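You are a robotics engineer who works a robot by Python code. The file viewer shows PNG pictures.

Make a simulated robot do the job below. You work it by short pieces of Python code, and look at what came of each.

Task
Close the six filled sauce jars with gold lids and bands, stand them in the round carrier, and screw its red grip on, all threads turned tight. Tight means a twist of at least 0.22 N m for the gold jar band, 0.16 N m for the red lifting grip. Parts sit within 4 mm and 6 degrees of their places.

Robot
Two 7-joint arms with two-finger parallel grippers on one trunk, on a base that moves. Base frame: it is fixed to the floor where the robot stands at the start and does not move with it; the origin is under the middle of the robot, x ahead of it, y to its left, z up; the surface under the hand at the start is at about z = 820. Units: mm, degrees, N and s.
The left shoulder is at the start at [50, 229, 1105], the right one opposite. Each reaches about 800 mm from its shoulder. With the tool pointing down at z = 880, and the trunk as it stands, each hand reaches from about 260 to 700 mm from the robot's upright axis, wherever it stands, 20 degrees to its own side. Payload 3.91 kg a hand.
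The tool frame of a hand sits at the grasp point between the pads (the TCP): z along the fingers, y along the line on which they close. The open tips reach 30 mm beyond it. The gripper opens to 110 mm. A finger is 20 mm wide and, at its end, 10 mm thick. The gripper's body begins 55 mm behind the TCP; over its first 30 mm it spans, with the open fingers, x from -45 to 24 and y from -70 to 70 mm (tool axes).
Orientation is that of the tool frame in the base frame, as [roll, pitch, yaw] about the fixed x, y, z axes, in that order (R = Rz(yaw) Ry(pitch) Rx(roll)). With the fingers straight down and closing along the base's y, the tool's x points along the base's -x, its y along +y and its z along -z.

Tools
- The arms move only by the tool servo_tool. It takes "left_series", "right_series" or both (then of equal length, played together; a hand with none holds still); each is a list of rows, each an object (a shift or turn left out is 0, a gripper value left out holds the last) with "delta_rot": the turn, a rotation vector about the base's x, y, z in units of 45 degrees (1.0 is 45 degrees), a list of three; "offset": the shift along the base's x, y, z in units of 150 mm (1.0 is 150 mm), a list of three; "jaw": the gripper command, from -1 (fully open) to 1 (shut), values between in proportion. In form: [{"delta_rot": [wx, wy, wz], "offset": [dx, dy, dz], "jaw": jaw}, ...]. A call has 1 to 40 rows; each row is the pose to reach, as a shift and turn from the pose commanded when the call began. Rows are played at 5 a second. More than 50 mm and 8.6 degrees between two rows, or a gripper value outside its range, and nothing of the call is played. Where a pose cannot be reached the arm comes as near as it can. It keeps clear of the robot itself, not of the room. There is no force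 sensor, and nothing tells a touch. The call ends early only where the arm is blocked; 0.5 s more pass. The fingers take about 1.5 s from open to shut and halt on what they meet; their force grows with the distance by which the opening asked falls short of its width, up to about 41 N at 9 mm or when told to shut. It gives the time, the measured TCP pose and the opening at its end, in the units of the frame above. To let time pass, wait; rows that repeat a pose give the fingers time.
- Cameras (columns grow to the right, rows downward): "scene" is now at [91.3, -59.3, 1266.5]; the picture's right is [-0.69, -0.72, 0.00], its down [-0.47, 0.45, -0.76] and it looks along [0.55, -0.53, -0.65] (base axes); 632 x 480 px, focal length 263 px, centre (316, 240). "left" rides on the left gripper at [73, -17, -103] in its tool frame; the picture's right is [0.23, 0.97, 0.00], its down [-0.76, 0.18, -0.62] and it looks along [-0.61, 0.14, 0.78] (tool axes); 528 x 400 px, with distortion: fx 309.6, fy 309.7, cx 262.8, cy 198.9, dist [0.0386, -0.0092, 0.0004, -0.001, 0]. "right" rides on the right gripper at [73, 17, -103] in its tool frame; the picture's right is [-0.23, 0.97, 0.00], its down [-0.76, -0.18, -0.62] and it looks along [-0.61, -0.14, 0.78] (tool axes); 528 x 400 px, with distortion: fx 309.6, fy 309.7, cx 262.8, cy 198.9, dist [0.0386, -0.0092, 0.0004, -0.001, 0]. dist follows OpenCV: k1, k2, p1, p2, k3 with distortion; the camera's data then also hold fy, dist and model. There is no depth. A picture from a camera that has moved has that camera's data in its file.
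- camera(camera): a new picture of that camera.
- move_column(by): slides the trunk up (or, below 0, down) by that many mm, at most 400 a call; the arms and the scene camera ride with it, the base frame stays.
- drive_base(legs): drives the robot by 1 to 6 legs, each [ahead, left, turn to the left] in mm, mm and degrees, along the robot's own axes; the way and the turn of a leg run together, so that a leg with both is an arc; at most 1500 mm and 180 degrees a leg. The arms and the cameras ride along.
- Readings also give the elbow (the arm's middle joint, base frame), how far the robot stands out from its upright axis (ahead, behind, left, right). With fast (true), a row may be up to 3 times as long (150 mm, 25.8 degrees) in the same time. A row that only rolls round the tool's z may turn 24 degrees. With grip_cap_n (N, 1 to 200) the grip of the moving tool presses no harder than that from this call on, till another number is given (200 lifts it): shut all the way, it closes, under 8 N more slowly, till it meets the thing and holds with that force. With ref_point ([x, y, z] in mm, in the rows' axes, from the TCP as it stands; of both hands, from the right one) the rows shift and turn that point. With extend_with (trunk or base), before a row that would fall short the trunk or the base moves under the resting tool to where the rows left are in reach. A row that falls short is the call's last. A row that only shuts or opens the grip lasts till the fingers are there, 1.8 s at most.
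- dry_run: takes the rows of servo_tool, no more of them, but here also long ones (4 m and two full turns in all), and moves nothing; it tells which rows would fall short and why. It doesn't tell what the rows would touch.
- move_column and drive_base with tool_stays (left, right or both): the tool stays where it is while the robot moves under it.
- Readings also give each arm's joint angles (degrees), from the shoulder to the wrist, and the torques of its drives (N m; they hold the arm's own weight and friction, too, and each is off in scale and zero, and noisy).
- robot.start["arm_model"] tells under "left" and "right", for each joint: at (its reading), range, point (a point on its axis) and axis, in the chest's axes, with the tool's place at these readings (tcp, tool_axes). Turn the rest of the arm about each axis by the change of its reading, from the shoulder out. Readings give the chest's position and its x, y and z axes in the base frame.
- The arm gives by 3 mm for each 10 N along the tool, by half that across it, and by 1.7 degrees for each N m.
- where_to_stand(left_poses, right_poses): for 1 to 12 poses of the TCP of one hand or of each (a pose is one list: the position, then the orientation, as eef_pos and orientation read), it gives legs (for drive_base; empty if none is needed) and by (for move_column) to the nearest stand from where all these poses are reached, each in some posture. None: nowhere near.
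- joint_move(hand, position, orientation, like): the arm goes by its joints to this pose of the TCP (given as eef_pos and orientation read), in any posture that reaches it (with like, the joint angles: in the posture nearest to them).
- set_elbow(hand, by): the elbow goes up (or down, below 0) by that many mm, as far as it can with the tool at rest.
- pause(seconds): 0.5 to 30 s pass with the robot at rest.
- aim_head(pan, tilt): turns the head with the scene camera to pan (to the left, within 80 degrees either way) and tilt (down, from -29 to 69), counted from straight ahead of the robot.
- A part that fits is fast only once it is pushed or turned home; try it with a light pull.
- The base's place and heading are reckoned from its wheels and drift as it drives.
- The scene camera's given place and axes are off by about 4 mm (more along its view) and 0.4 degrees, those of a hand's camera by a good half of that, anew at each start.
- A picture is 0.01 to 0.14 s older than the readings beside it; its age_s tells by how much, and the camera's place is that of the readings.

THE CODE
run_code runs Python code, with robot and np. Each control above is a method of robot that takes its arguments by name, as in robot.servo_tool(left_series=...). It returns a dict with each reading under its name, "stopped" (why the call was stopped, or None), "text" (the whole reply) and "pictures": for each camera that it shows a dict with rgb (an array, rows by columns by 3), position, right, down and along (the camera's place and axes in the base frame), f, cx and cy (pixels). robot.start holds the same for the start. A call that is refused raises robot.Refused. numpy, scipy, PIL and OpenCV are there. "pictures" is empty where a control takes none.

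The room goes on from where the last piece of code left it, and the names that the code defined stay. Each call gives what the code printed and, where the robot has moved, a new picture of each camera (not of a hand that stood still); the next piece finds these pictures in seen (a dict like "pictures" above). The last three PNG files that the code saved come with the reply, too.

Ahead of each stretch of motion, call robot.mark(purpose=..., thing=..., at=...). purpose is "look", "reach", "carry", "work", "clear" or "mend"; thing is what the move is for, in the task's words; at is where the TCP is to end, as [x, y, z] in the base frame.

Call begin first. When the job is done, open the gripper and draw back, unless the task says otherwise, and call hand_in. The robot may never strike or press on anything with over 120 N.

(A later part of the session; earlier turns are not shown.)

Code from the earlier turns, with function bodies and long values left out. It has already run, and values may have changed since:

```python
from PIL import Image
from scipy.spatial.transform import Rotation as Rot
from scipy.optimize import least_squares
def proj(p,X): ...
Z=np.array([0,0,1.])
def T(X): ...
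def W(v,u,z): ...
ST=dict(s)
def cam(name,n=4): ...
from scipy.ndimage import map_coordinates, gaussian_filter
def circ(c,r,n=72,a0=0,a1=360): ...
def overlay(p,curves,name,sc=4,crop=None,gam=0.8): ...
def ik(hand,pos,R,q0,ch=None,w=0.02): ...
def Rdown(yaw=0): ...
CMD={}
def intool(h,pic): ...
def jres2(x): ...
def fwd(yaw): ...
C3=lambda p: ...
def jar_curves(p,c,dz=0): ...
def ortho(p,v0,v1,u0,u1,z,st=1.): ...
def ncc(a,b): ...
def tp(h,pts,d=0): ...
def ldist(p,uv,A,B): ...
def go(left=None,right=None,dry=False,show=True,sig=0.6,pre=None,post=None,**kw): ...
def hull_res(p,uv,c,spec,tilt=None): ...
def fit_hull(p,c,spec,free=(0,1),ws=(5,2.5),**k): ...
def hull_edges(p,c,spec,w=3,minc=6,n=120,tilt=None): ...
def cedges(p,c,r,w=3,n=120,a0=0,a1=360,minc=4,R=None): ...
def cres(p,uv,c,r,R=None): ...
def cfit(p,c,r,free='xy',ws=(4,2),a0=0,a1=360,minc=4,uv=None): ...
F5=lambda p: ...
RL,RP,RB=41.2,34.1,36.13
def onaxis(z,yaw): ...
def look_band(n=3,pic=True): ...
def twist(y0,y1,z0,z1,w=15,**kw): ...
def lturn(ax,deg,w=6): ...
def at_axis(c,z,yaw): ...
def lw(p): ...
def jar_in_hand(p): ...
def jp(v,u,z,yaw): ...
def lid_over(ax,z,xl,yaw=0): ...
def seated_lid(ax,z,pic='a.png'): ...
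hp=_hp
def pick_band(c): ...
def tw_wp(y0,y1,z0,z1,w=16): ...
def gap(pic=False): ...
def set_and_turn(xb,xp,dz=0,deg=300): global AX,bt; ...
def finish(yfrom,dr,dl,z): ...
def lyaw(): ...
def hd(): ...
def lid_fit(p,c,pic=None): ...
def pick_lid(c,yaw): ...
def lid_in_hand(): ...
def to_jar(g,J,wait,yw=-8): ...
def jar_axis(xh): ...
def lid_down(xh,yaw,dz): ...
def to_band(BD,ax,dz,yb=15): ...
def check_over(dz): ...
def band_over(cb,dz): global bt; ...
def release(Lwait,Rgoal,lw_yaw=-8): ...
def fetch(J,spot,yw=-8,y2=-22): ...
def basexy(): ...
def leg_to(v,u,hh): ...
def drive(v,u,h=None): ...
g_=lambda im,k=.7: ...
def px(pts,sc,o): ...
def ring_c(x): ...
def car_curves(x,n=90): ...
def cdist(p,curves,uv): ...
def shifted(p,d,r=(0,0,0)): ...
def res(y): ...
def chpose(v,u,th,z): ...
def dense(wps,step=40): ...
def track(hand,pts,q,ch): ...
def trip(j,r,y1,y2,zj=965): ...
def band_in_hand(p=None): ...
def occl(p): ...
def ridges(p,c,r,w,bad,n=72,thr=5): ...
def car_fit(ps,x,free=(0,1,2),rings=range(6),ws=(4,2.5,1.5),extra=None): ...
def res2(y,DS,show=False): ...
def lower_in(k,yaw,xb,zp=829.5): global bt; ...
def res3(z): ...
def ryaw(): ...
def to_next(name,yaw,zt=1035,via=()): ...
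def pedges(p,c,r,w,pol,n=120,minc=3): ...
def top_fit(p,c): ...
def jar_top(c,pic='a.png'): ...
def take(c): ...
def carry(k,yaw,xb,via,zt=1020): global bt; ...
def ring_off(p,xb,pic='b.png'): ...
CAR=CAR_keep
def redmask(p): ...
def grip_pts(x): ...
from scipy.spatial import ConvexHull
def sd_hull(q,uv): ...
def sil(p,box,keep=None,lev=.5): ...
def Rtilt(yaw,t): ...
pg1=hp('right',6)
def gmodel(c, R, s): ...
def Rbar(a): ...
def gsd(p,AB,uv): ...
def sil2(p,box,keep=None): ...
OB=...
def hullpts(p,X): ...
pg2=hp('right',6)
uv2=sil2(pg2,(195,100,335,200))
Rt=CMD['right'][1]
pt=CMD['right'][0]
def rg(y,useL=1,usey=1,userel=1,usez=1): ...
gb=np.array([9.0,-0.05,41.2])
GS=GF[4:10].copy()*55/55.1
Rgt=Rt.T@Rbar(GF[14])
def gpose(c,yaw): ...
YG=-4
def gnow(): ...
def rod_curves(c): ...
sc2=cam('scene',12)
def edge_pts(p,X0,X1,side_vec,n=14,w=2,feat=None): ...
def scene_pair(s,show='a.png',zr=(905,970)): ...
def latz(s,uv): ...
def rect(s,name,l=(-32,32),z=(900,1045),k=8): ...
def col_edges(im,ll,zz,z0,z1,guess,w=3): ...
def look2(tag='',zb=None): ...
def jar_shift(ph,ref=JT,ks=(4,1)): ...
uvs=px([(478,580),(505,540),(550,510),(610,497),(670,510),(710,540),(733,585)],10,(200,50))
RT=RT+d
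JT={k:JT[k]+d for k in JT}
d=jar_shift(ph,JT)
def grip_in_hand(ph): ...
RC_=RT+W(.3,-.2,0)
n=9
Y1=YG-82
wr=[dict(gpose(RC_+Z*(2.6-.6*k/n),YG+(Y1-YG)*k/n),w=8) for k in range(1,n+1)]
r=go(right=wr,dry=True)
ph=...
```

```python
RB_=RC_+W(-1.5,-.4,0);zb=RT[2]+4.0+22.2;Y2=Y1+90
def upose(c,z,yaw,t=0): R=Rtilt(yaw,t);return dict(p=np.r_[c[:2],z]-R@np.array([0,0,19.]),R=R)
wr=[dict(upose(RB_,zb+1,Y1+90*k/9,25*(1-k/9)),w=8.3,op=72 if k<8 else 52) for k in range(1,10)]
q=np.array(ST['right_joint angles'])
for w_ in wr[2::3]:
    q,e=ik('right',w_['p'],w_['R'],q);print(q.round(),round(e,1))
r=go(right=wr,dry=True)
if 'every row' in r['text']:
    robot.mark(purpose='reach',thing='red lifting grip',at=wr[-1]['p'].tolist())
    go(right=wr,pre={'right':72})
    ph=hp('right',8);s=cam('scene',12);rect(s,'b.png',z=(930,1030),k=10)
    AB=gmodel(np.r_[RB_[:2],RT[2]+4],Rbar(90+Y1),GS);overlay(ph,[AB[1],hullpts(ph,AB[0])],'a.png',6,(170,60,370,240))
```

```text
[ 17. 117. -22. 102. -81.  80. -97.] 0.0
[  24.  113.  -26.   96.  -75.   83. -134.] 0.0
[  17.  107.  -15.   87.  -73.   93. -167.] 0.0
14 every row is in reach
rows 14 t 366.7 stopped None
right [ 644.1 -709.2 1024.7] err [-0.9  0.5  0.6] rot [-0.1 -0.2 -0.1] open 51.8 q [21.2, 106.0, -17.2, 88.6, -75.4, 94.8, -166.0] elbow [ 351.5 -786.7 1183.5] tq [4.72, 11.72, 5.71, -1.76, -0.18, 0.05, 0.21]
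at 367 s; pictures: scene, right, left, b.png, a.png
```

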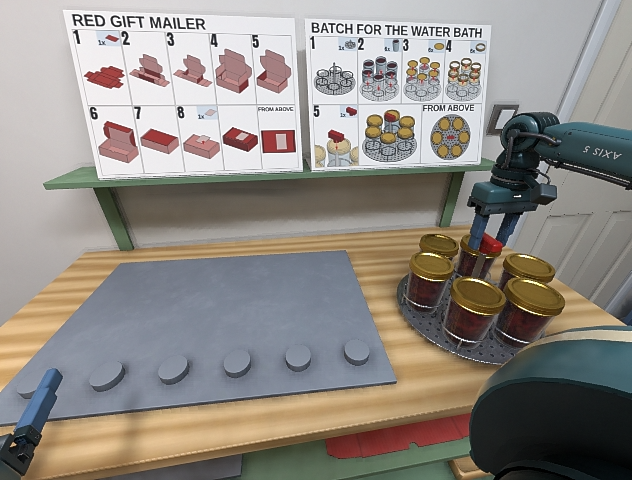

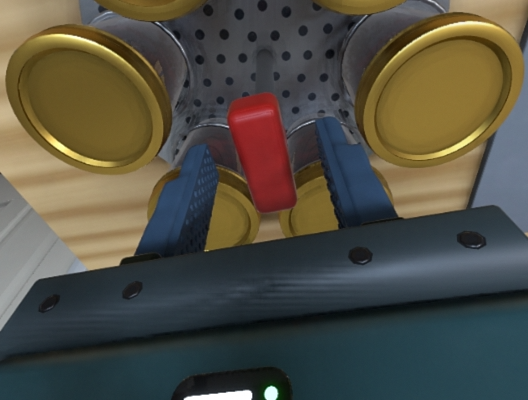

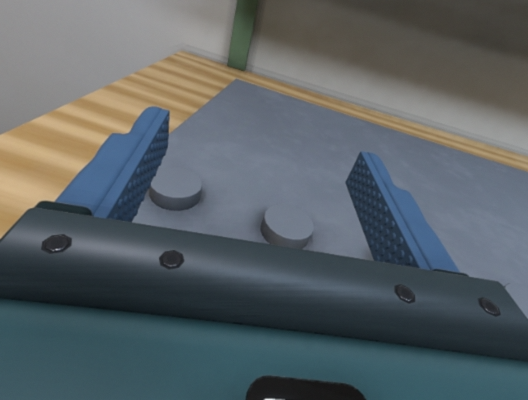

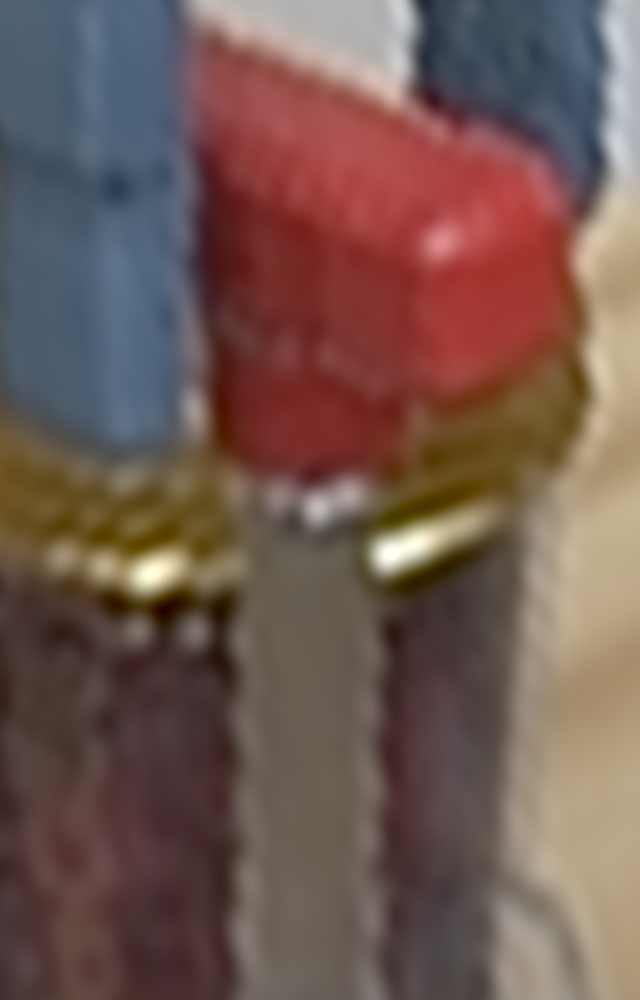

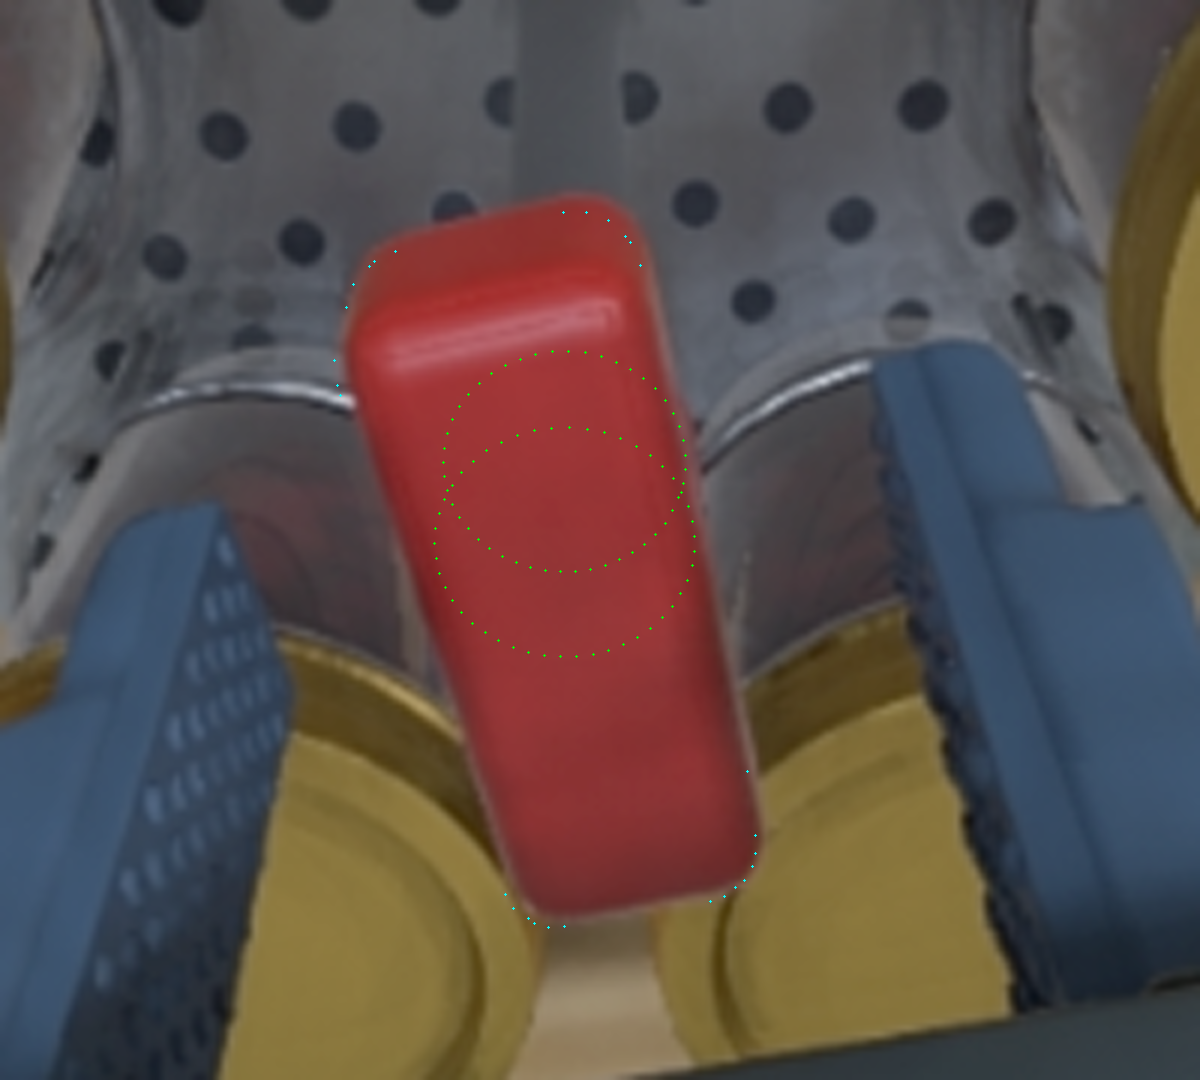

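```python
def grip_world(ph,c0,ang,free_tilt=False,mask=None,pic=None):
    r=ph['rgb'].astype(float);AB=gmodel(c0,Rbar(ang),GS);q=proj(ph,AB[0]);box=(int(q[:,0].min())-10,int(q[:,1].min())-10,int(q[:,0].max())+10,int(q[:,1].max())+10)
    m=(r[...,0]-r[...,1])/(r[...,0]+r[...,1]+10);y=np.r_[c0,ang,0,0]
    def mod(y): return gmodel(y[:3],Rot.from_rotvec(np.radians([y[4],y[5],0])).as_matrix()@Rbar(y[3]),GS)
    for w in(6,3,1.5):
        q=proj(ph,mod(y)[0]);h=q[ConvexHull(q).vertices];uv=[];ts=np.arange(-w,w+.01,.2);mm=r[...,0]-r[...,1]
        L=np.r_[0,np.cumsum(np.linalg.norm(np.roll(h,-1,0)-h,axis=1))];hh=np.vstack([h,h[:1]])
        for s_ in np.arange(0,L[-1],2):
            i=np.searchsorted(L,s_,'right')-1;d=(hh[i+1]-hh[i])/(L[i+1]-L[i]+1e-9);a=hh[i]+d*(s_-L[i]);n=np.array([d[1],-d[0]])
            g=-np.gradient(gaussian_filter(map_coordinates(mm,(a+ts[:,None]*n).T[::-1],order=1),2),.2);j=g.argmax()
            if 1<j<len(ts)-2 and g[j]>10: uv.append(a+(ts[j]+.2*(g[j-1]-g[j+1])/(2*(g[j-1]-2*g[j]+g[j+1])))*n)
        uv=np.array(uv);fr=[0,1,2,3]+([4,5] if free_tilt else [])
        def f(z): yy=y.copy();yy[fr]=z;return gsd(ph,mod(yy),uv)
        o=least_squares(f,y[fr],loss='cauchy',f_scale=.25);y[fr]=o.x
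    print('grip',T(y[:3]).round(2),y[3:].round(2),len(uv),np.median(np.abs(o.fun)).round(2))
    if pic: A=mod(y);overlay(ph,[hullpts(ph,A[0])],pic,6,(170,60,370,240))
    return y
y=grip_world(ph,np.r_[RB_[:2],RT[2]+4],90+Y1,pic='a.png');y_t=grip_world(ph,y[:3],y[3],True)
JU={}
for k in(4,1):
    a,b=top_fit(ph,JT[k]);x=cfit(ph,b,RB,'xyz',ws=(2,1.25));JU[k]=x[0][:3];print(k,T(JU[k]).round(2),x[1],x[2])
print('mid',T((JU[1]+JU[4])/2),'sep',np.linalg.norm(JU[1]-JU[4]),'prev mid',T((JT[1]+JT[4])/2),'RT',T(RT),'TCP',T(CMD['right'][0]))
```

```text
grip [ 645.2 -709.5  978.2] [4.03 0.   0.  ] 122 0.18
grip [ 642.4 -709.9  978.9] [3.2  1.27 5.47] 125 0.17
jar top [ 629.9 -811.7  952. ] [ 629.7 -811.6  952. ] 0.11 118 free z [ 629.7 -811.7  951.8] 0.1
4 [ 629.7 -811.7  951.8] 0.10476395527877713 119
jar top [ 656.5 -608.3  951.8] [ 656.7 -608.6  951.8] 0.14 118 free z [ 656.4 -609.   952.6] 0.07
1 [ 656.  -609.1  953.3] 0.1517379203076068 120
mid [ 642.9 -710.4  952.5] sep 204.26671166165846 prev mid [ 645.3 -710.6  951.9] RT [ 646.2 -709.1  977.9] TCP [ 645.  -709.7 1024.1]
at 367 s; pictures: a.png
```

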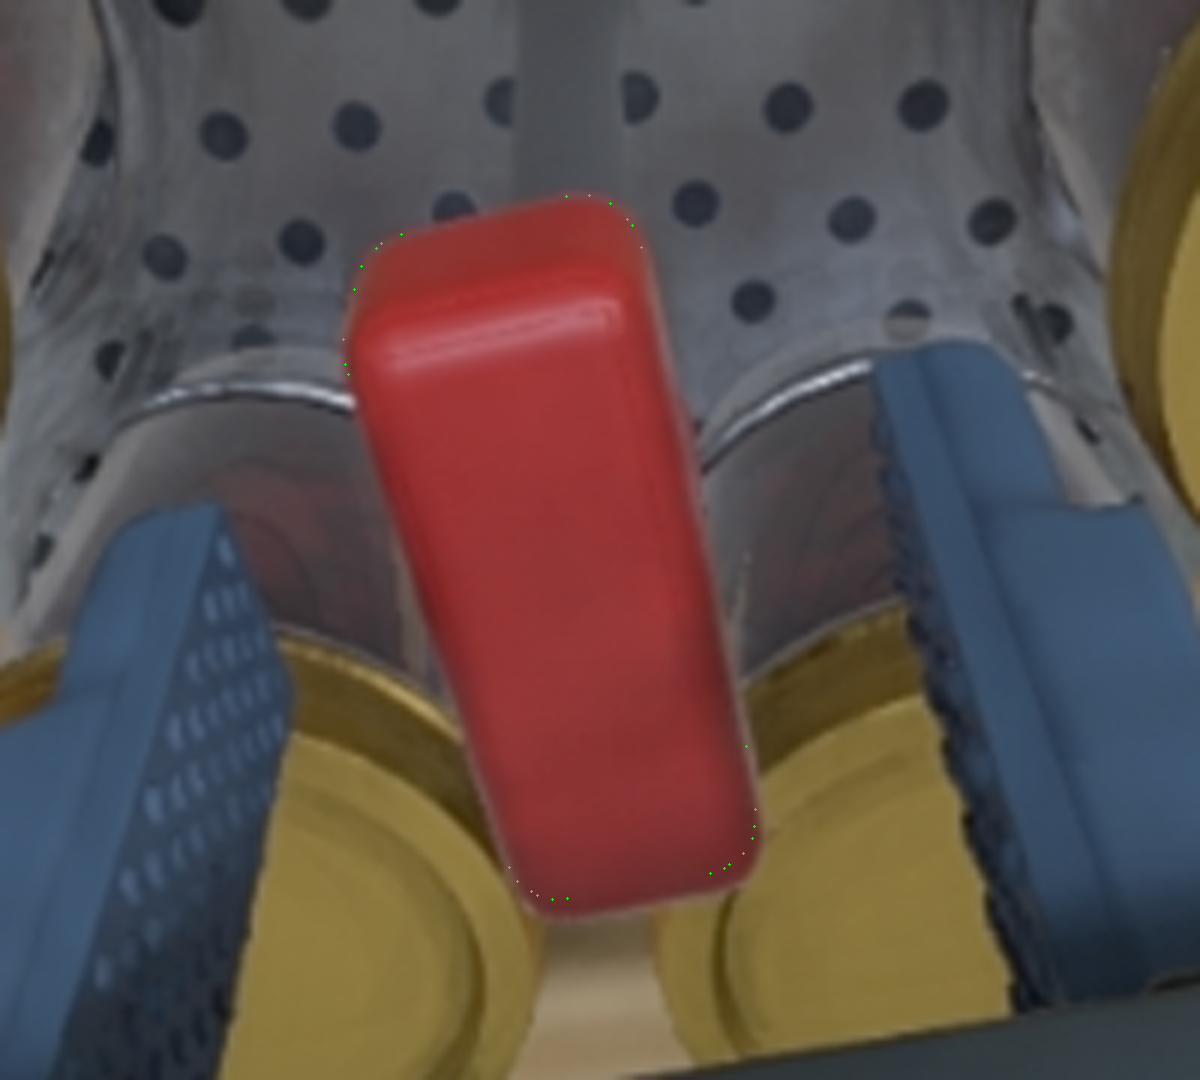

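```python
def bar_edges(ph,A,w=3,thr=10):
    r=ph['rgb'].astype(float);mm=r[...,0]-r[...,1];q=proj(ph,A);h=q[ConvexHull(q).vertices];uv=[];ts=np.arange(-w,w+.01,.2)
    L=np.r_[0,np.cumsum(np.linalg.norm(np.roll(h,-1,0)-h,axis=1))];hh=np.vstack([h,h[:1]])
    for s_ in np.arange(0,L[-1],1.5):
        i=np.searchsorted(L,s_,'right')-1;d=(hh[i+1]-hh[i])/(L[i+1]-L[i]+1e-9);a=hh[i]+d*(s_-L[i]);n=np.array([d[1],-d[0]])
        g=-np.gradient(gaussian_filter(map_coordinates(mm,(a+ts[:,None]*n).T[::-1],order=1),2),.2);j=g.argmax()
        if 1<j<len(ts)-2 and g[j]>thr: uv.append(a+(ts[j]+.2*(g[j-1]-g[j+1])/(2*(g[j-1]-2*g[j]+g[j+1])))*n)
    return np.array(uv)
pu=ph;uv3=bar_edges(pu,gmodel(y[:3],Rbar(y[3]),GS)[0],4.5)
def rj(z):
    s_=z[:6];return np.r_[gsd(pg1,gmodel(W(*z[6:9]),Rbar(z[9]),s_),uv1_),gsd(pg2,gmodel(W(*z[10:13]),Rbar(z[13]),s_),uv2),gsd(pu,gmodel(W(*z[14:17]),Rbar(z[17]),s_),uv3)*2,(s_[0]-55.1)*5]
uv1_=OB[0][1]
o=least_squares(rj,np.r_[GS,881,-421,829.3,90.2,881,-421,829.3,90.3,T(y[:3]),y[3]],loss='soft_l1',f_scale=.3);print(o.x.round(2),np.median(np.abs(o.fun)))
GS2=o.x[:6].copy();gy_=o.x[14:18];print('pg2 in tool',Rt.T@(W(*o.x[10:13])-pt))
A=gmodel(W(*gy_[:3]),Rbar(gy_[3]),GS2);overlay(pu,[hullpts(pu,A[0]),A[1]],'a.png',6,(170,60,370,240))
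```

```text
[  55.1    20.98   18.57   12.94   10.53    4.38  881.02 -421.12  829.32
   90.21  881.33 -421.15  828.99   90.29  644.19 -709.15  981.33    4.04] 0.1646521244066511
pg2 in tool [ 8.82 -0.12 41.66]
at 367 s; pictures: a.png
```

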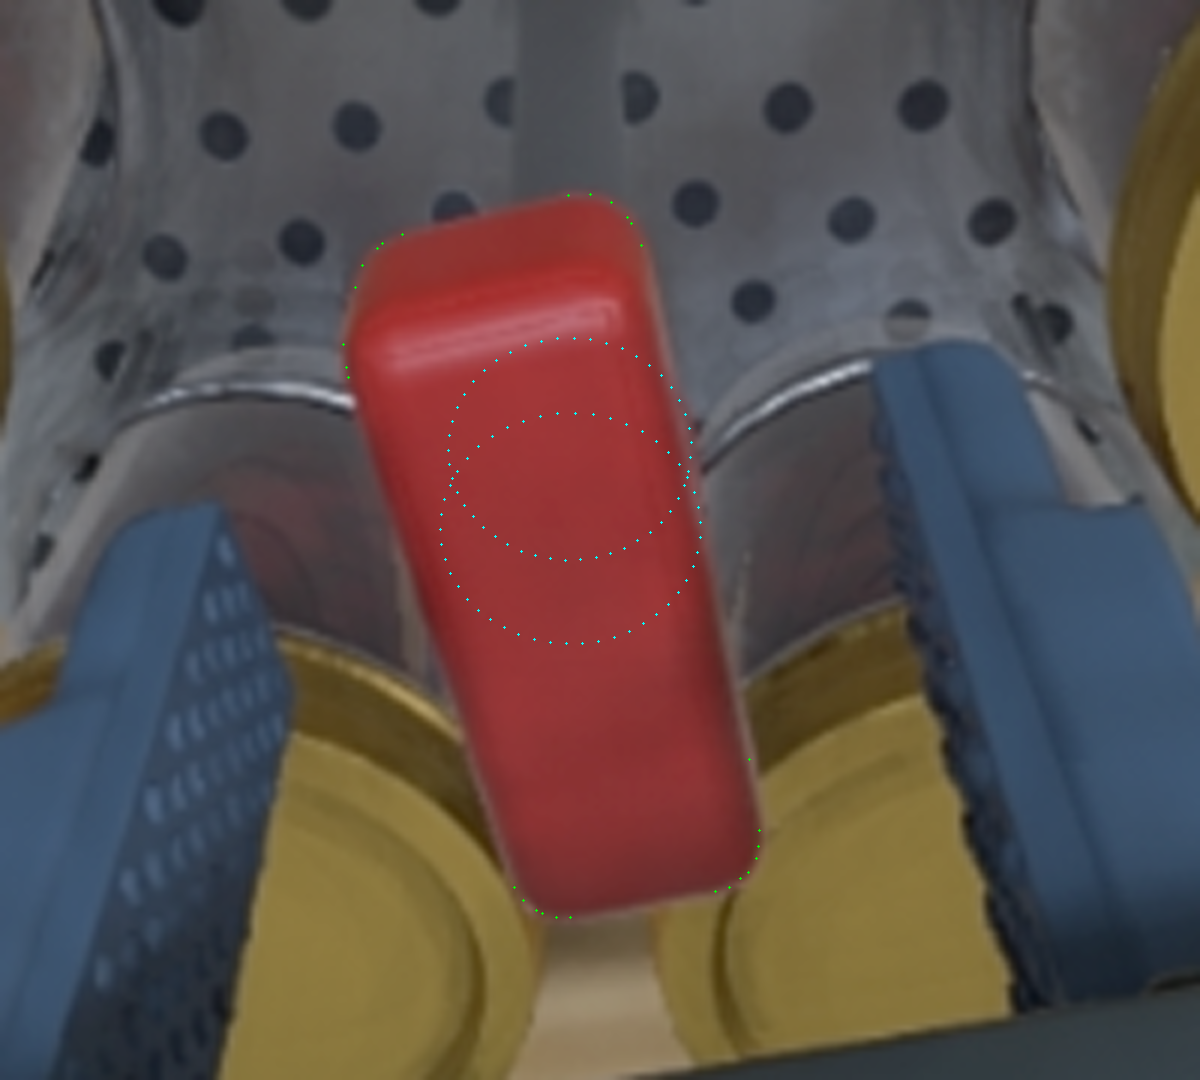

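```python
GS=GS2;AX=W(gy_[0],gy_[1],0);bt=np.zeros(3);zt=1022.8;YU=Y2
go(right=[dict(p=onaxis(zt,YU),R=Rdown(YU),v=2)],post={'right':0},grip_cap_n=12)
def gstate(tag='',tilt=False):
    ph=hp('right',6);yw=ryaw();c0=np.r_[AX[:2],CMD['right'][0][2]-41.5];y=np.r_[c0,yw]
    for w in(5,2.5,1.5):
        uv=bar_edges(ph,gmodel(y[:3],Rbar(y[3]),GS)[0],w,8);o=least_squares(lambda z:gsd(ph,gmodel(z[:3],Rbar(z[3]),GS),uv),y,loss='cauchy',f_scale=.25);y=o.x
    J=[]
    for k in range(6):
        c=ring_c(CAR)[k]*[1,1,0]+(AX-W(CAR[0],CAR[1],0))+Z*952.2;q=proj(ph,c)[0];dep=(c-ph['position'])@ph['along']
        if dep>50 and 10<q[1]<150 and (25<q[0]<150 or 380<q[0]<505):
            import io,contextlib
            with contextlib.redirect_stdout(io.StringIO()): a,b=top_fit(ph,c);x=cfit(ph,b,RB,'xyz',ws=(2,1.25))
            J.append((k,x[0][:3],x[1],x[2]))
    print('grip',T(y[:3]).round(2),'lag',round((y[3]-yw+90)%180-90,1),'res',np.median(np.abs(o.fun)).round(2),'jars',[(k,T(c).round(1).tolist(),round(e,2),n) for k,c,e,n in J])
    print('above jar tops',(y[2]-np.mean([c[2] for k,c,e,n in J])).round(2) if J else None,'opening',ST['right_opening'],'j7',ST['right_joint angles'][6],'tq7',ST['right_joint torques'][6])
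    overlay(ph,[hullpts(ph,gmodel(y[:3],Rbar(y[3]),GS)[0])]+[circ(c,RB,60) for k,c,e,n in J],'a.png',3,(0,0,528,260))
    s=cam('scene',12);rect(s,'b.png',z=(950,1030),k=10);return y
gstate()
assert 18<ST['right_opening']<24
robot.mark(purpose='work',thing='red lifting grip',at=onaxis(zt-2,YU).tolist())
def gturn(deg,feed=3.5,w=16):
    global YU,zt
    z1=zt-feed*deg/360;go(right=tw_wp(YU,YU-deg,zt,z1,w=w));YU-=deg;zt=z1;print('total turn',YG-Y1+Y2-YU);return gstate()
gturn(180)
```

```text
rows 3 t 369.9 stopped None
right [ 642.6 -708.6 1022.9] err [-1.6  0.6  0.1] rot [ 0.2 -0.4  0.3] open 21.8 q [22.2, 106.1, -18.5, 88.9, -74.9, 94.4, -166.3] elbow [ 349.5 -784.4 1184.4] tq [4.66, 11.56, 5.89, -1.54, -0.22, 0.04, 0.22]
grip [ 644.4 -710.   981.8] lag -2.4 res 0.22 jars [(1, [656.8, -609.7, 952.6], 0.18, 120), (4, [629.3, -811.9, 953.2], 0.09, 120)]
above jar tops 28.84 opening 21.8 j7 -166.3 tq7 0.22
rows 14 t 373.1 stopped None
right [ 642.3 -707.9 1022.4] err [-1.9  1.2  1.4] rot [-0.1  0.4 -0.2] open 21.8 q [5.8, 123.1, -22.9, 88.8, -56.0, 77.8, 6.4] elbow [ 351.  -742.  1265.4] tq [4.16, 11.56, 4.28, -3.71, -0.16, -0.54, 0.29]
total turn 262
grip [ 644.2 -708.9  980.8] lag -0.2 res 0.16 jars [(1, [657.5, -608.9, 952.9], 0.11, 120), (4, [630.3, -810.6, 952.9], 0.12, 118)]
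above jar tops 27.84 opening 21.8 j7 6.4 tq7 0.29
at 373 s; pictures: scene, right, left, a.png, b.png
```

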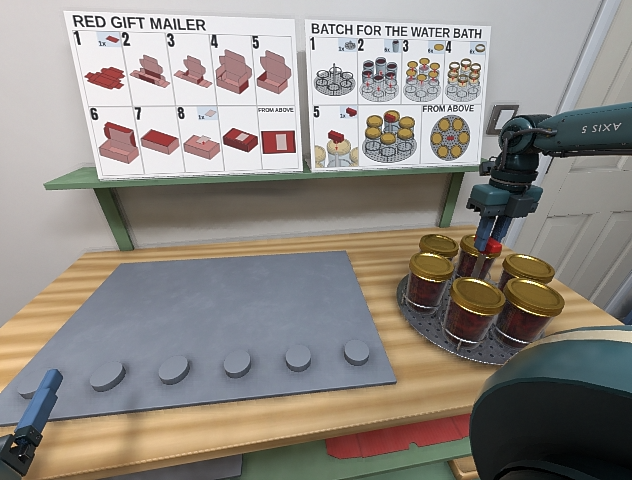

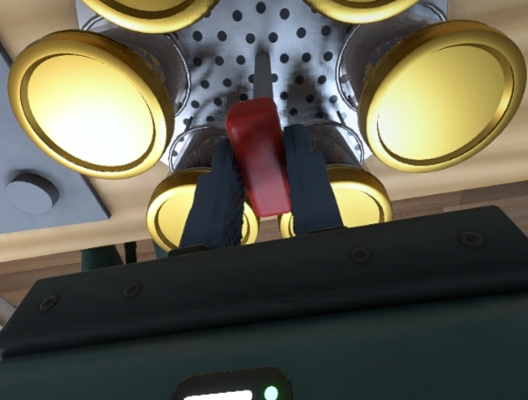

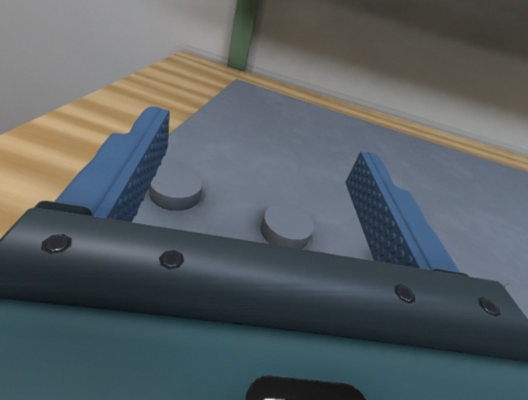

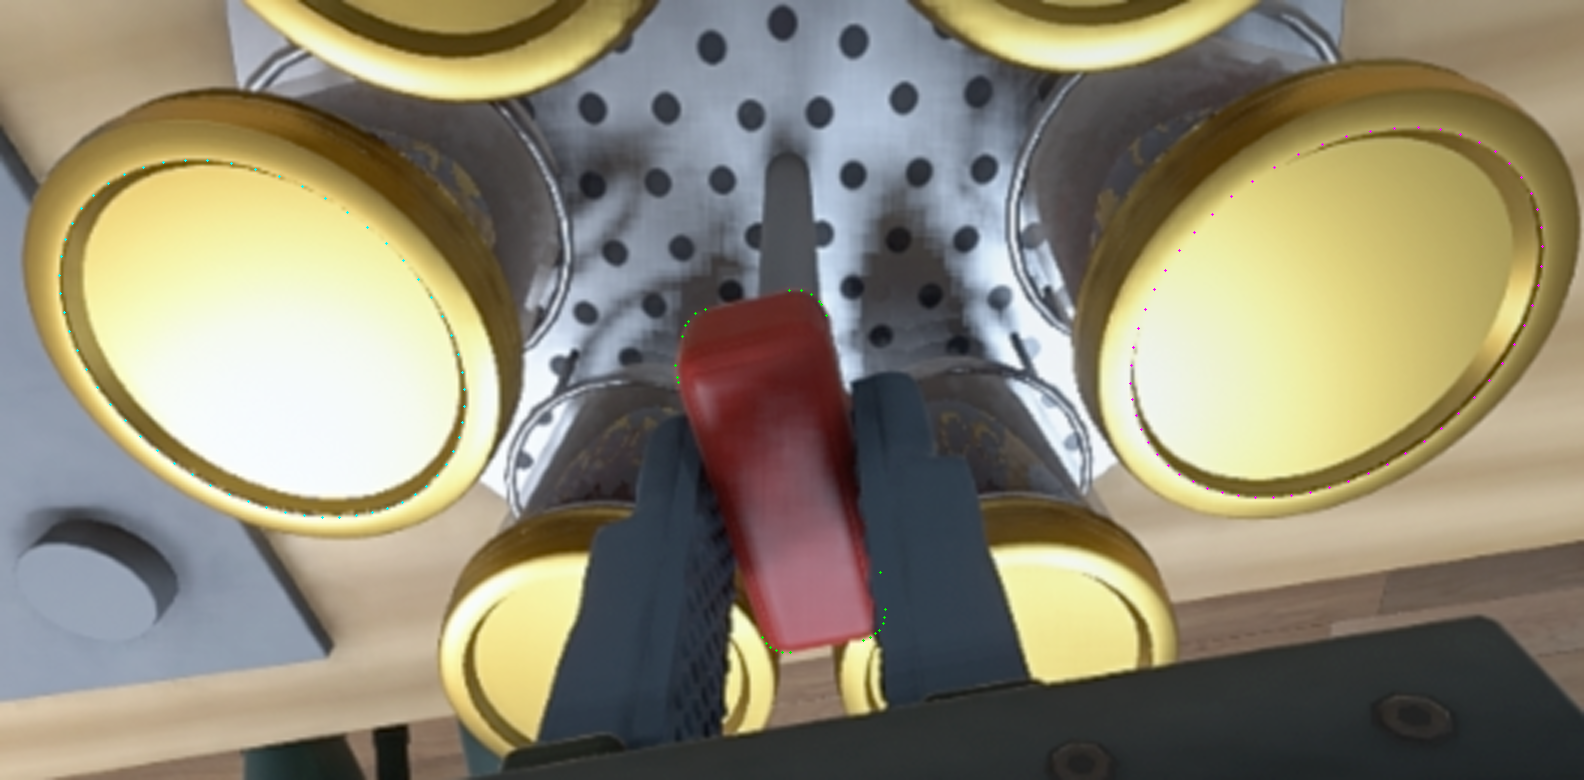

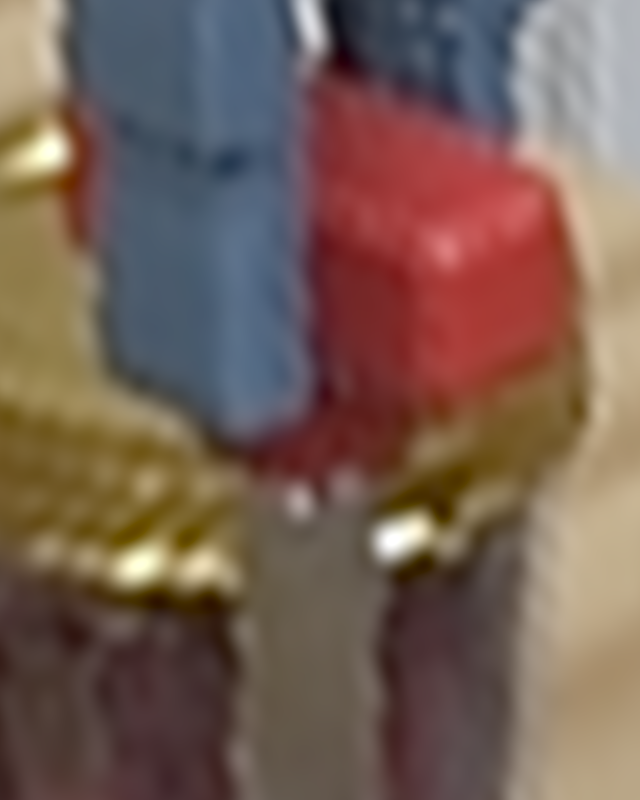

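```python
S3=s;S4=cam('scene',16)
def reg(Ia,Ib,ll,zz,l0,l1,z0,z1,k=5):
    m=np.ix_((zz>=z0)&(zz<=z1),(ll>=l0)&(ll<=l1));yy,xx=np.mgrid[:Ia.shape[0],:Ia.shape[1]];yy=yy[m].ravel();xx=xx[m].ravel();A=Ia[yy,xx]
    def f(d):
        B=np.stack([map_coordinates(Ib[...,c],[yy+d[0],xx+d[1]],order=1) for c in range(3)],1);B=B*(A.mean()/B.mean());return (A-B).ravel()
    o=least_squares(f,[0.1,0.1],loss='soft_l1',f_scale=8,diff_step=None);return np.array([-o.x[1]/k,-o.x[0]/k]).round(2)
def sink(Sa_,Sb_):
    kw=dict(l=(-75,75),z=(915,1030),k=5);Ia,ll,zz,_=rect(Sa_,None,**kw);Ib=rect(Sb_,None,**kw)[0];Ia=gaussian_filter(Ia,(4,4,0));Ib=gaussian_filter(Ib,(4,4,0))
    Image.fromarray(np.hstack([g_(np.clip(rect(x,None,**kw)[0],0,255)) for x in(Sa_,Sb_)])).save('a.png')
    print('static F band',reg(Ia,Ib,ll,zz,-32,35,960,978),'near jar',reg(Ia,Ib,ll,zz,-60,40,918,930),'right jar',reg(Ia,Ib,ll,zz,-72,-45,935,975),'bar end',reg(Ia,Ib,ll,zz,-27,-9,990,1014))
sink(S3,S4)
kw=dict(l=(-16,16),z=(970,1010),k=16)
Image.fromarray(np.hstack([g_(np.clip(rect(x,None,**kw)[0],0,255)) for x in(sc2,S3,S4)])).save('b.png')
```

```text
static F band [0.19 0.9 ] near jar [-0.05  0.53] right jar [0.12 0.26] bar end [ 0.35 -0.77]
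at 373 s; pictures: a.png, b.png
```

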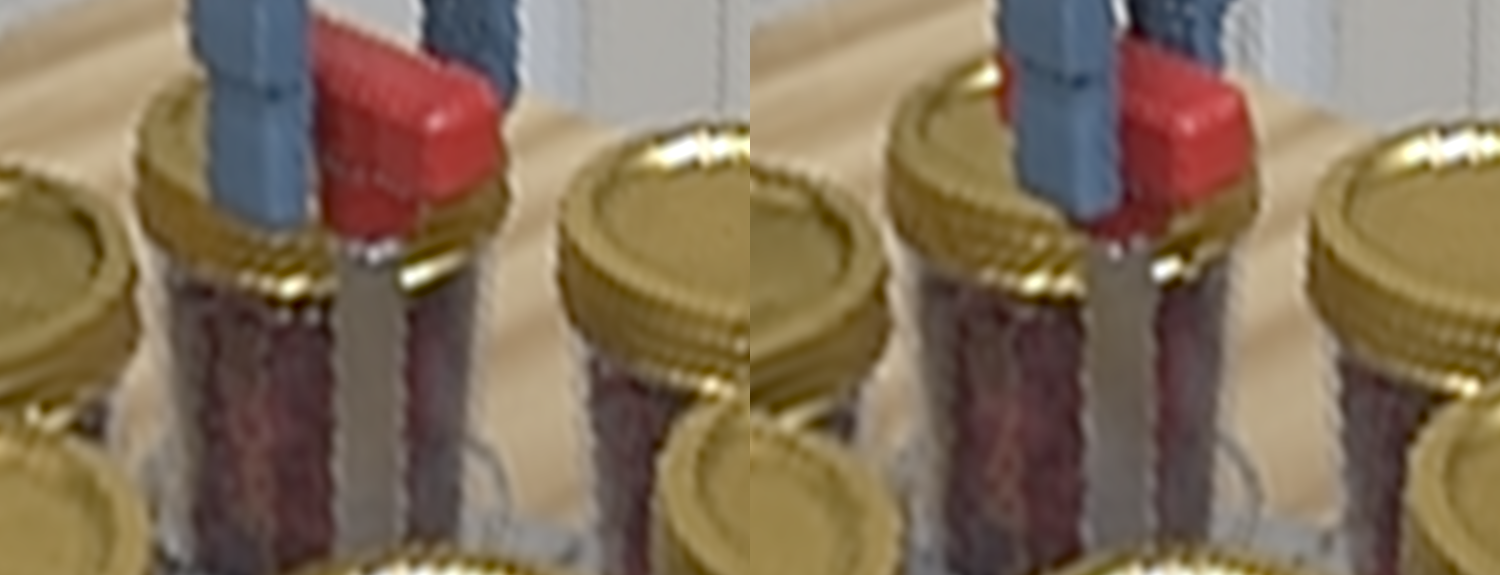

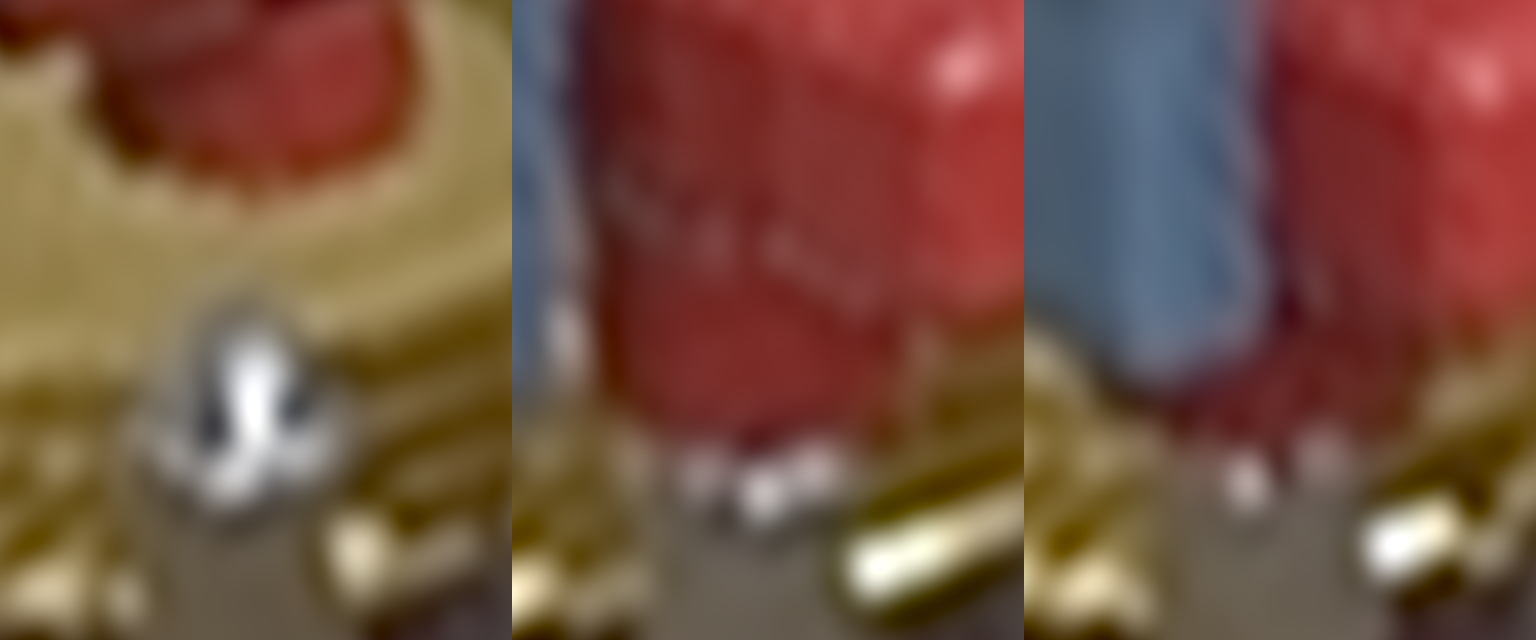

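```python
y=gturn(158,feed=2.0)
```

```text
rows 13 t 376.0 stopped None
right [ 642.2 -708.1 1019.7] err [-1.9  1.1 -0.5] rot [ 0.2 -0.5 -0.1] open 21.8 q [-4.4, 137.0, -31.6, 89.0, -35.7, 65.4, 152.1] elbow [ 363.4 -691.7 1318.7] tq [5.36, 10.66, 1.33, -4.77, -0.42, 0.19, 0.28]
total turn 420
grip [ 644.8 -709.3  979. ] lag 0.2 res 0.2 jars [(4, [629.5, -811.8, 952.3], 0.08, 68)]
above jar tops 26.65 opening 21.8 j7 152.1 tq7 0.28
at 376 s; pictures: scene, right, left, a.png, b.png
```

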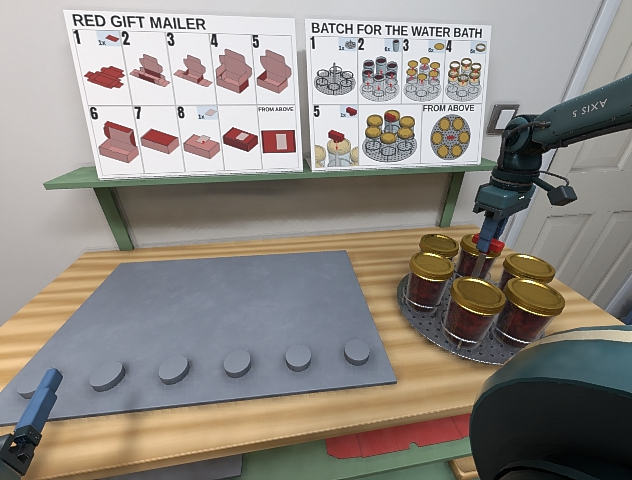

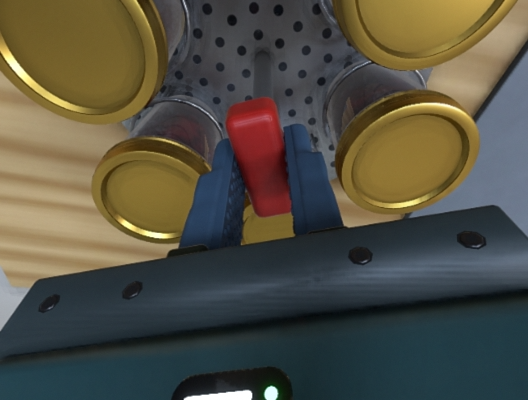

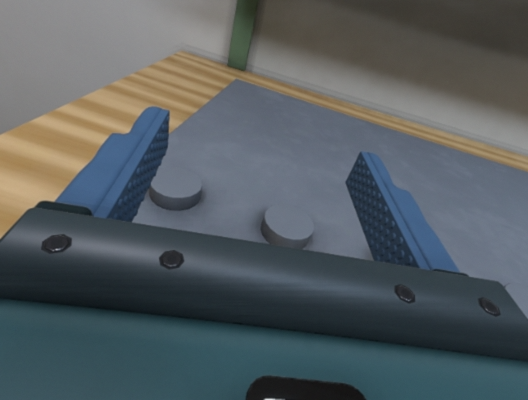

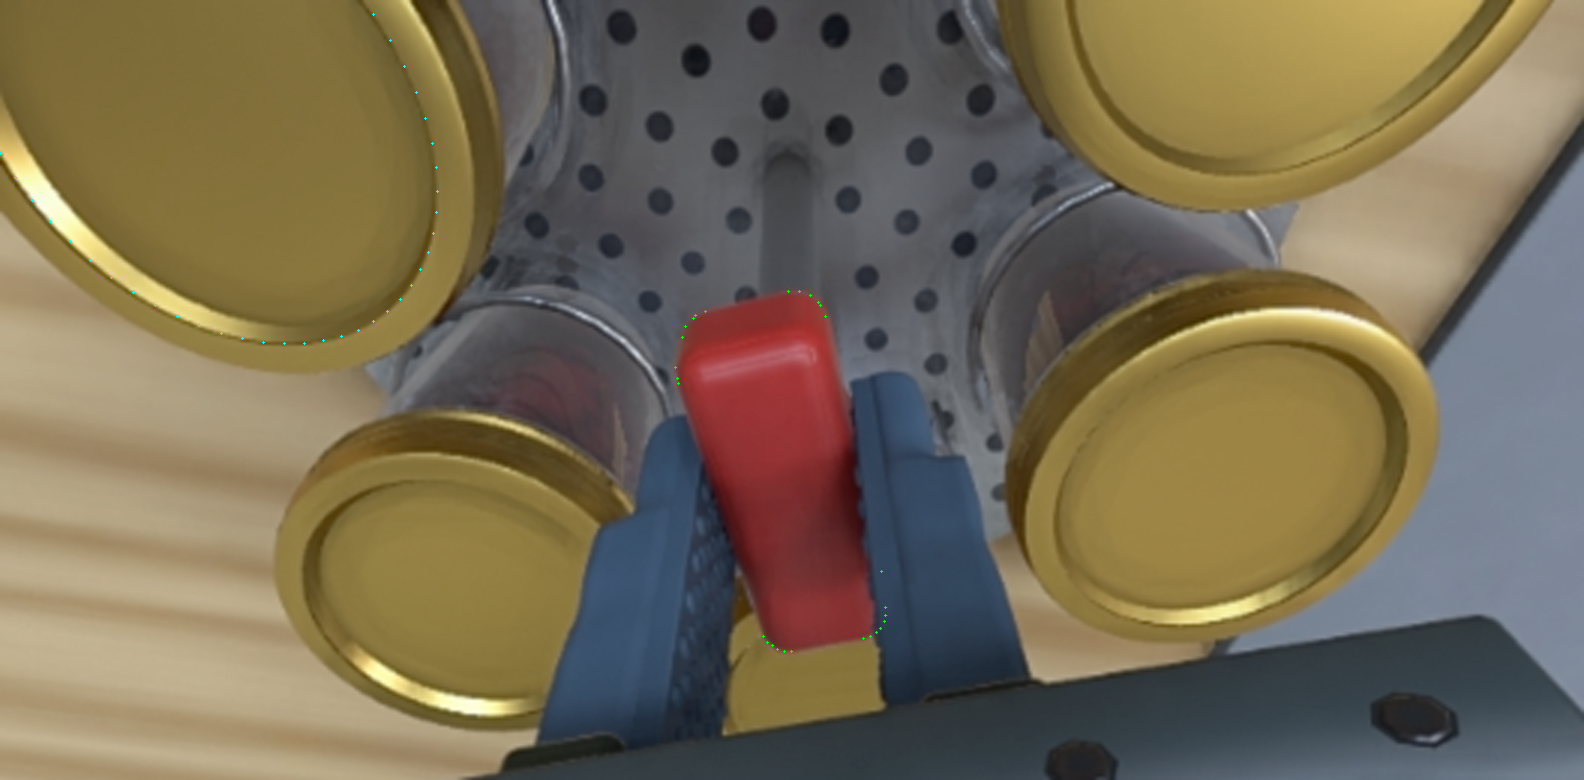

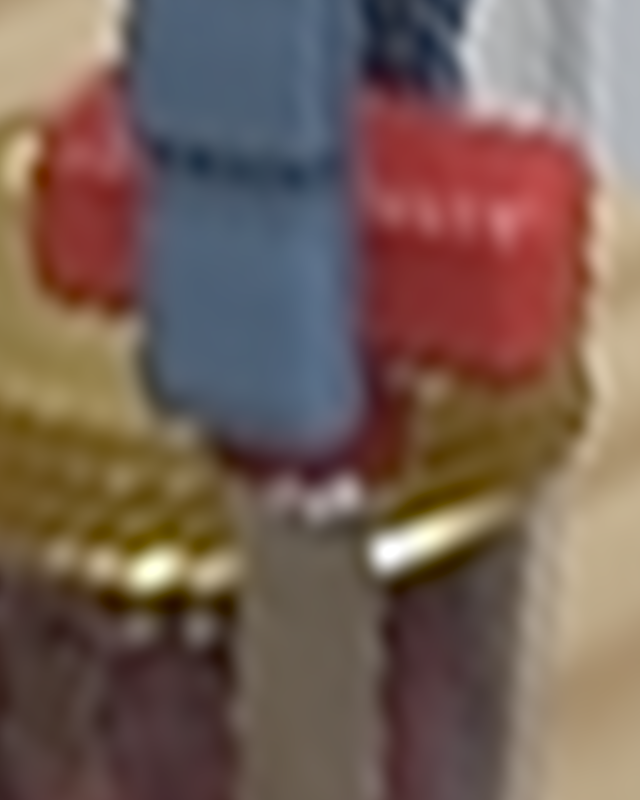

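```python
import io,contextlib
def jar_tops(ph,ks=range(6),pic=None,c0=None):
    J={}
    for k in ks:
        c=ring_c(CAR)[k]*[1,1,0]+((AX if c0 is None else c0)-W(CAR[0],CAR[1],0))*[1,1,0]+Z*952.5;q=proj(ph,c)[0];dep=(c-ph['position'])@ph['along']
        if dep>50 and -30<q[1]<205 and (0<q[0]<170 or 360<q[0]<528):
            with contextlib.redirect_stdout(io.StringIO()): a,b=top_fit(ph,c)
            x=cfit(ph,b,RB,'xyz',ws=(2,1.25));J[k]=x[0][:3];print(k,T(J[k]).round(2),round(x[1],2),x[2])
    if pic: overlay(ph,[circ(c,RB,60) for c in J.values()],pic,3,(0,0,528,260))
    return J
ph5=hp('right',8);J5=jar_tops(ph5,pic='a.png');print('TCP',T(CMD['right'][0]))
print('at 82 deg, open');J3=jar_tops(pu)
S5=cam('scene',16)
kw=dict(l=(-32,32),z=(965,1025),k=8)
Image.fromarray(np.hstack([g_(np.clip(rect(x,None,**kw)[0],0,255)) for x in(S3,S4,S5)])).save('b.png')
def prof(x):
    im,ll,zz,_=rect(x,None,l=(-4,3),z=(970,995),k=10);m=(im[...,0]-im[...,1]).mean(1);hi=m[(zz>984.5)&(zz<986)].mean();lo=m[zz<977].mean();i=np.where(m>(hi+lo)/2)[0].max();return zz[i].round(2),hi.round(),lo.round()
print([prof(x) for x in(S3,S4,S5)]);sink(S3,S5)
```

```text
1 [ 656.5 -610.   951.8] 0.17 114
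2 [ 561.3 -648.9  952.1] 0.04 47
4 [ 629.5 -811.8  952.3] 0.07 67
TCP [ 644.2 -709.1 1020.2]
at 82 deg, open
1 [ 656.  -609.1  953.3] 0.15 120
4 [ 629.7 -811.7  951.8] 0.1 119
[(np.float64(982.2), np.float64(66.0), np.float64(8.0)), (np.float64(981.4), np.float64(49.0), np.float64(9.0)), (np.float64(979.4), np.float64(18.0), np.float64(9.0))]
static F band [-0.05  0.23] near jar [-0.04  0.13] right jar [-0.01  0.08] bar end [-0.3   1.79]
at 376 s; pictures: b.png, a.png
```

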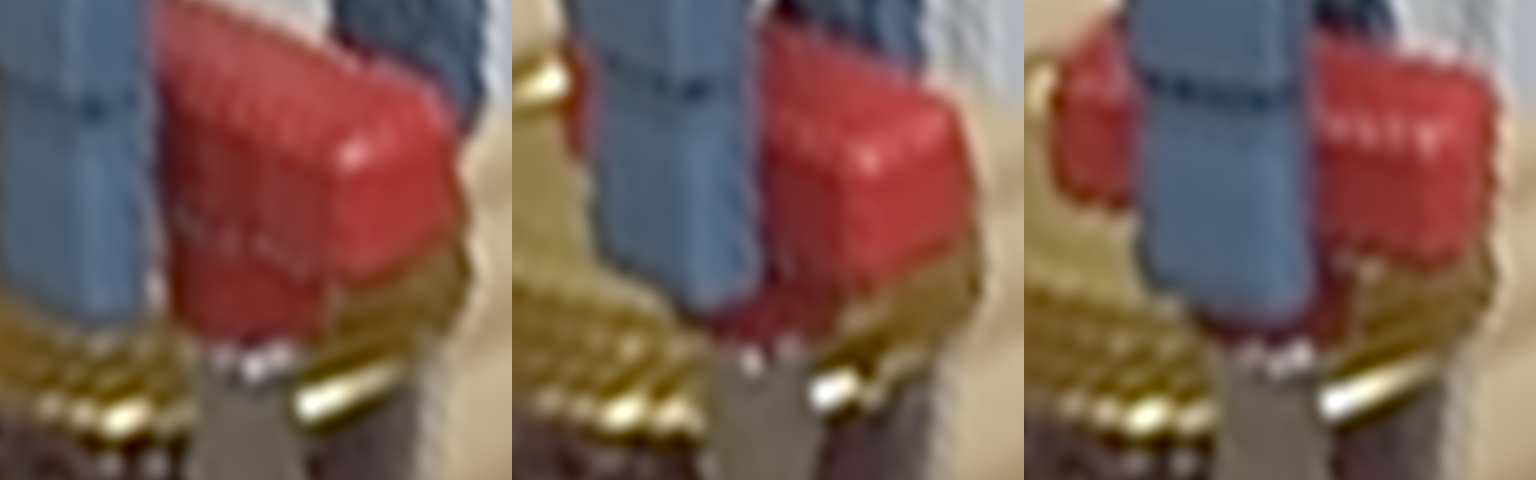

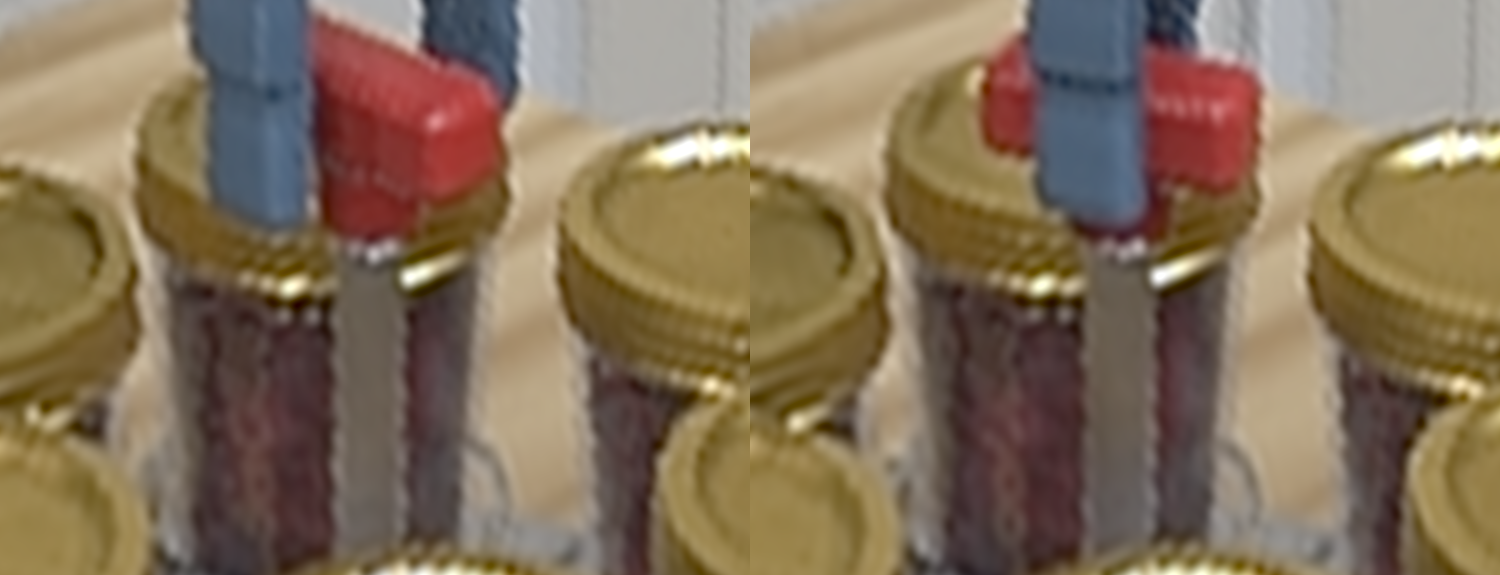

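```python
robot.mark(purpose='reach',thing='red lifting grip',at=onaxis(1021,4).tolist())
wr=[dict(w_,op=70) for w_ in tw_wp(YU,4,zt,1021.2,w=19)]
r=go(right=wr,dry=True);assert 'every row' in r['text']
go(right=wr,pre={'right':70});BARANG=YU+360;YU=4;zt=1021.2
pu2=hp('right',8);S6=cam('scene',16)
y=np.r_[AX[:2],980,BARANG]
for w in(6,3,1.5):
    uv=bar_edges(pu2,gmodel(y[:3],Rbar(y[3]),GS)[0],w,8);o=least_squares(lambda z:gsd(pu2,gmodel(z[:3],Rbar(z[3]),GS),uv),y,loss='cauchy',f_scale=.25);y=o.x
print('grip',T(y[:3]).round(2),y[3].round(1),np.median(np.abs(o.fun)).round(2));J6=jar_tops(pu2)
overlay(pu2,[hullpts(pu2,gmodel(y[:3],Rbar(y[3]),GS)[0])]+[circ(c,RB,60) for c in J6.values()],'a.png',3,(0,0,528,260))
kw=dict(l=(-32,32),z=(965,1025),k=8)
Image.fromarray(np.hstack([g_(np.clip(rect(x,None,**kw)[0],0,255)) for x in(S3,S6)])).save('b.png');print([prof(x) for x in(S3,S6)])
```

```text
21 every row is in reach
rows 21 t 381.8 stopped None
right [ 642.2 -708.4 1019.5] err [-2.   0.7 -1.7] rot [-0.  -0.3  0.1] open 69.5 q [26.9, 103.0, -19.8, 89.2, -78.4, 97.4, -165.3] elbow [ 354.7 -787.1 1165.6] tq [5.37, 11.46, 5.54, -1.41, -0.07, 0.04, 0.21]
grip [ 644.6 -709.1  980.3] 26.2 0.15
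1 [ 656.4 -608.9  952.5] 0.16 112
4 [ 630.  -811.8  952.4] 0.08 120
[(np.float64(982.2), np.float64(66.0), np.float64(8.0)), (np.float64(981.6), np.float64(84.0), np.float64(7.0))]
at 382 s; pictures: scene, right, a.png, b.png
```

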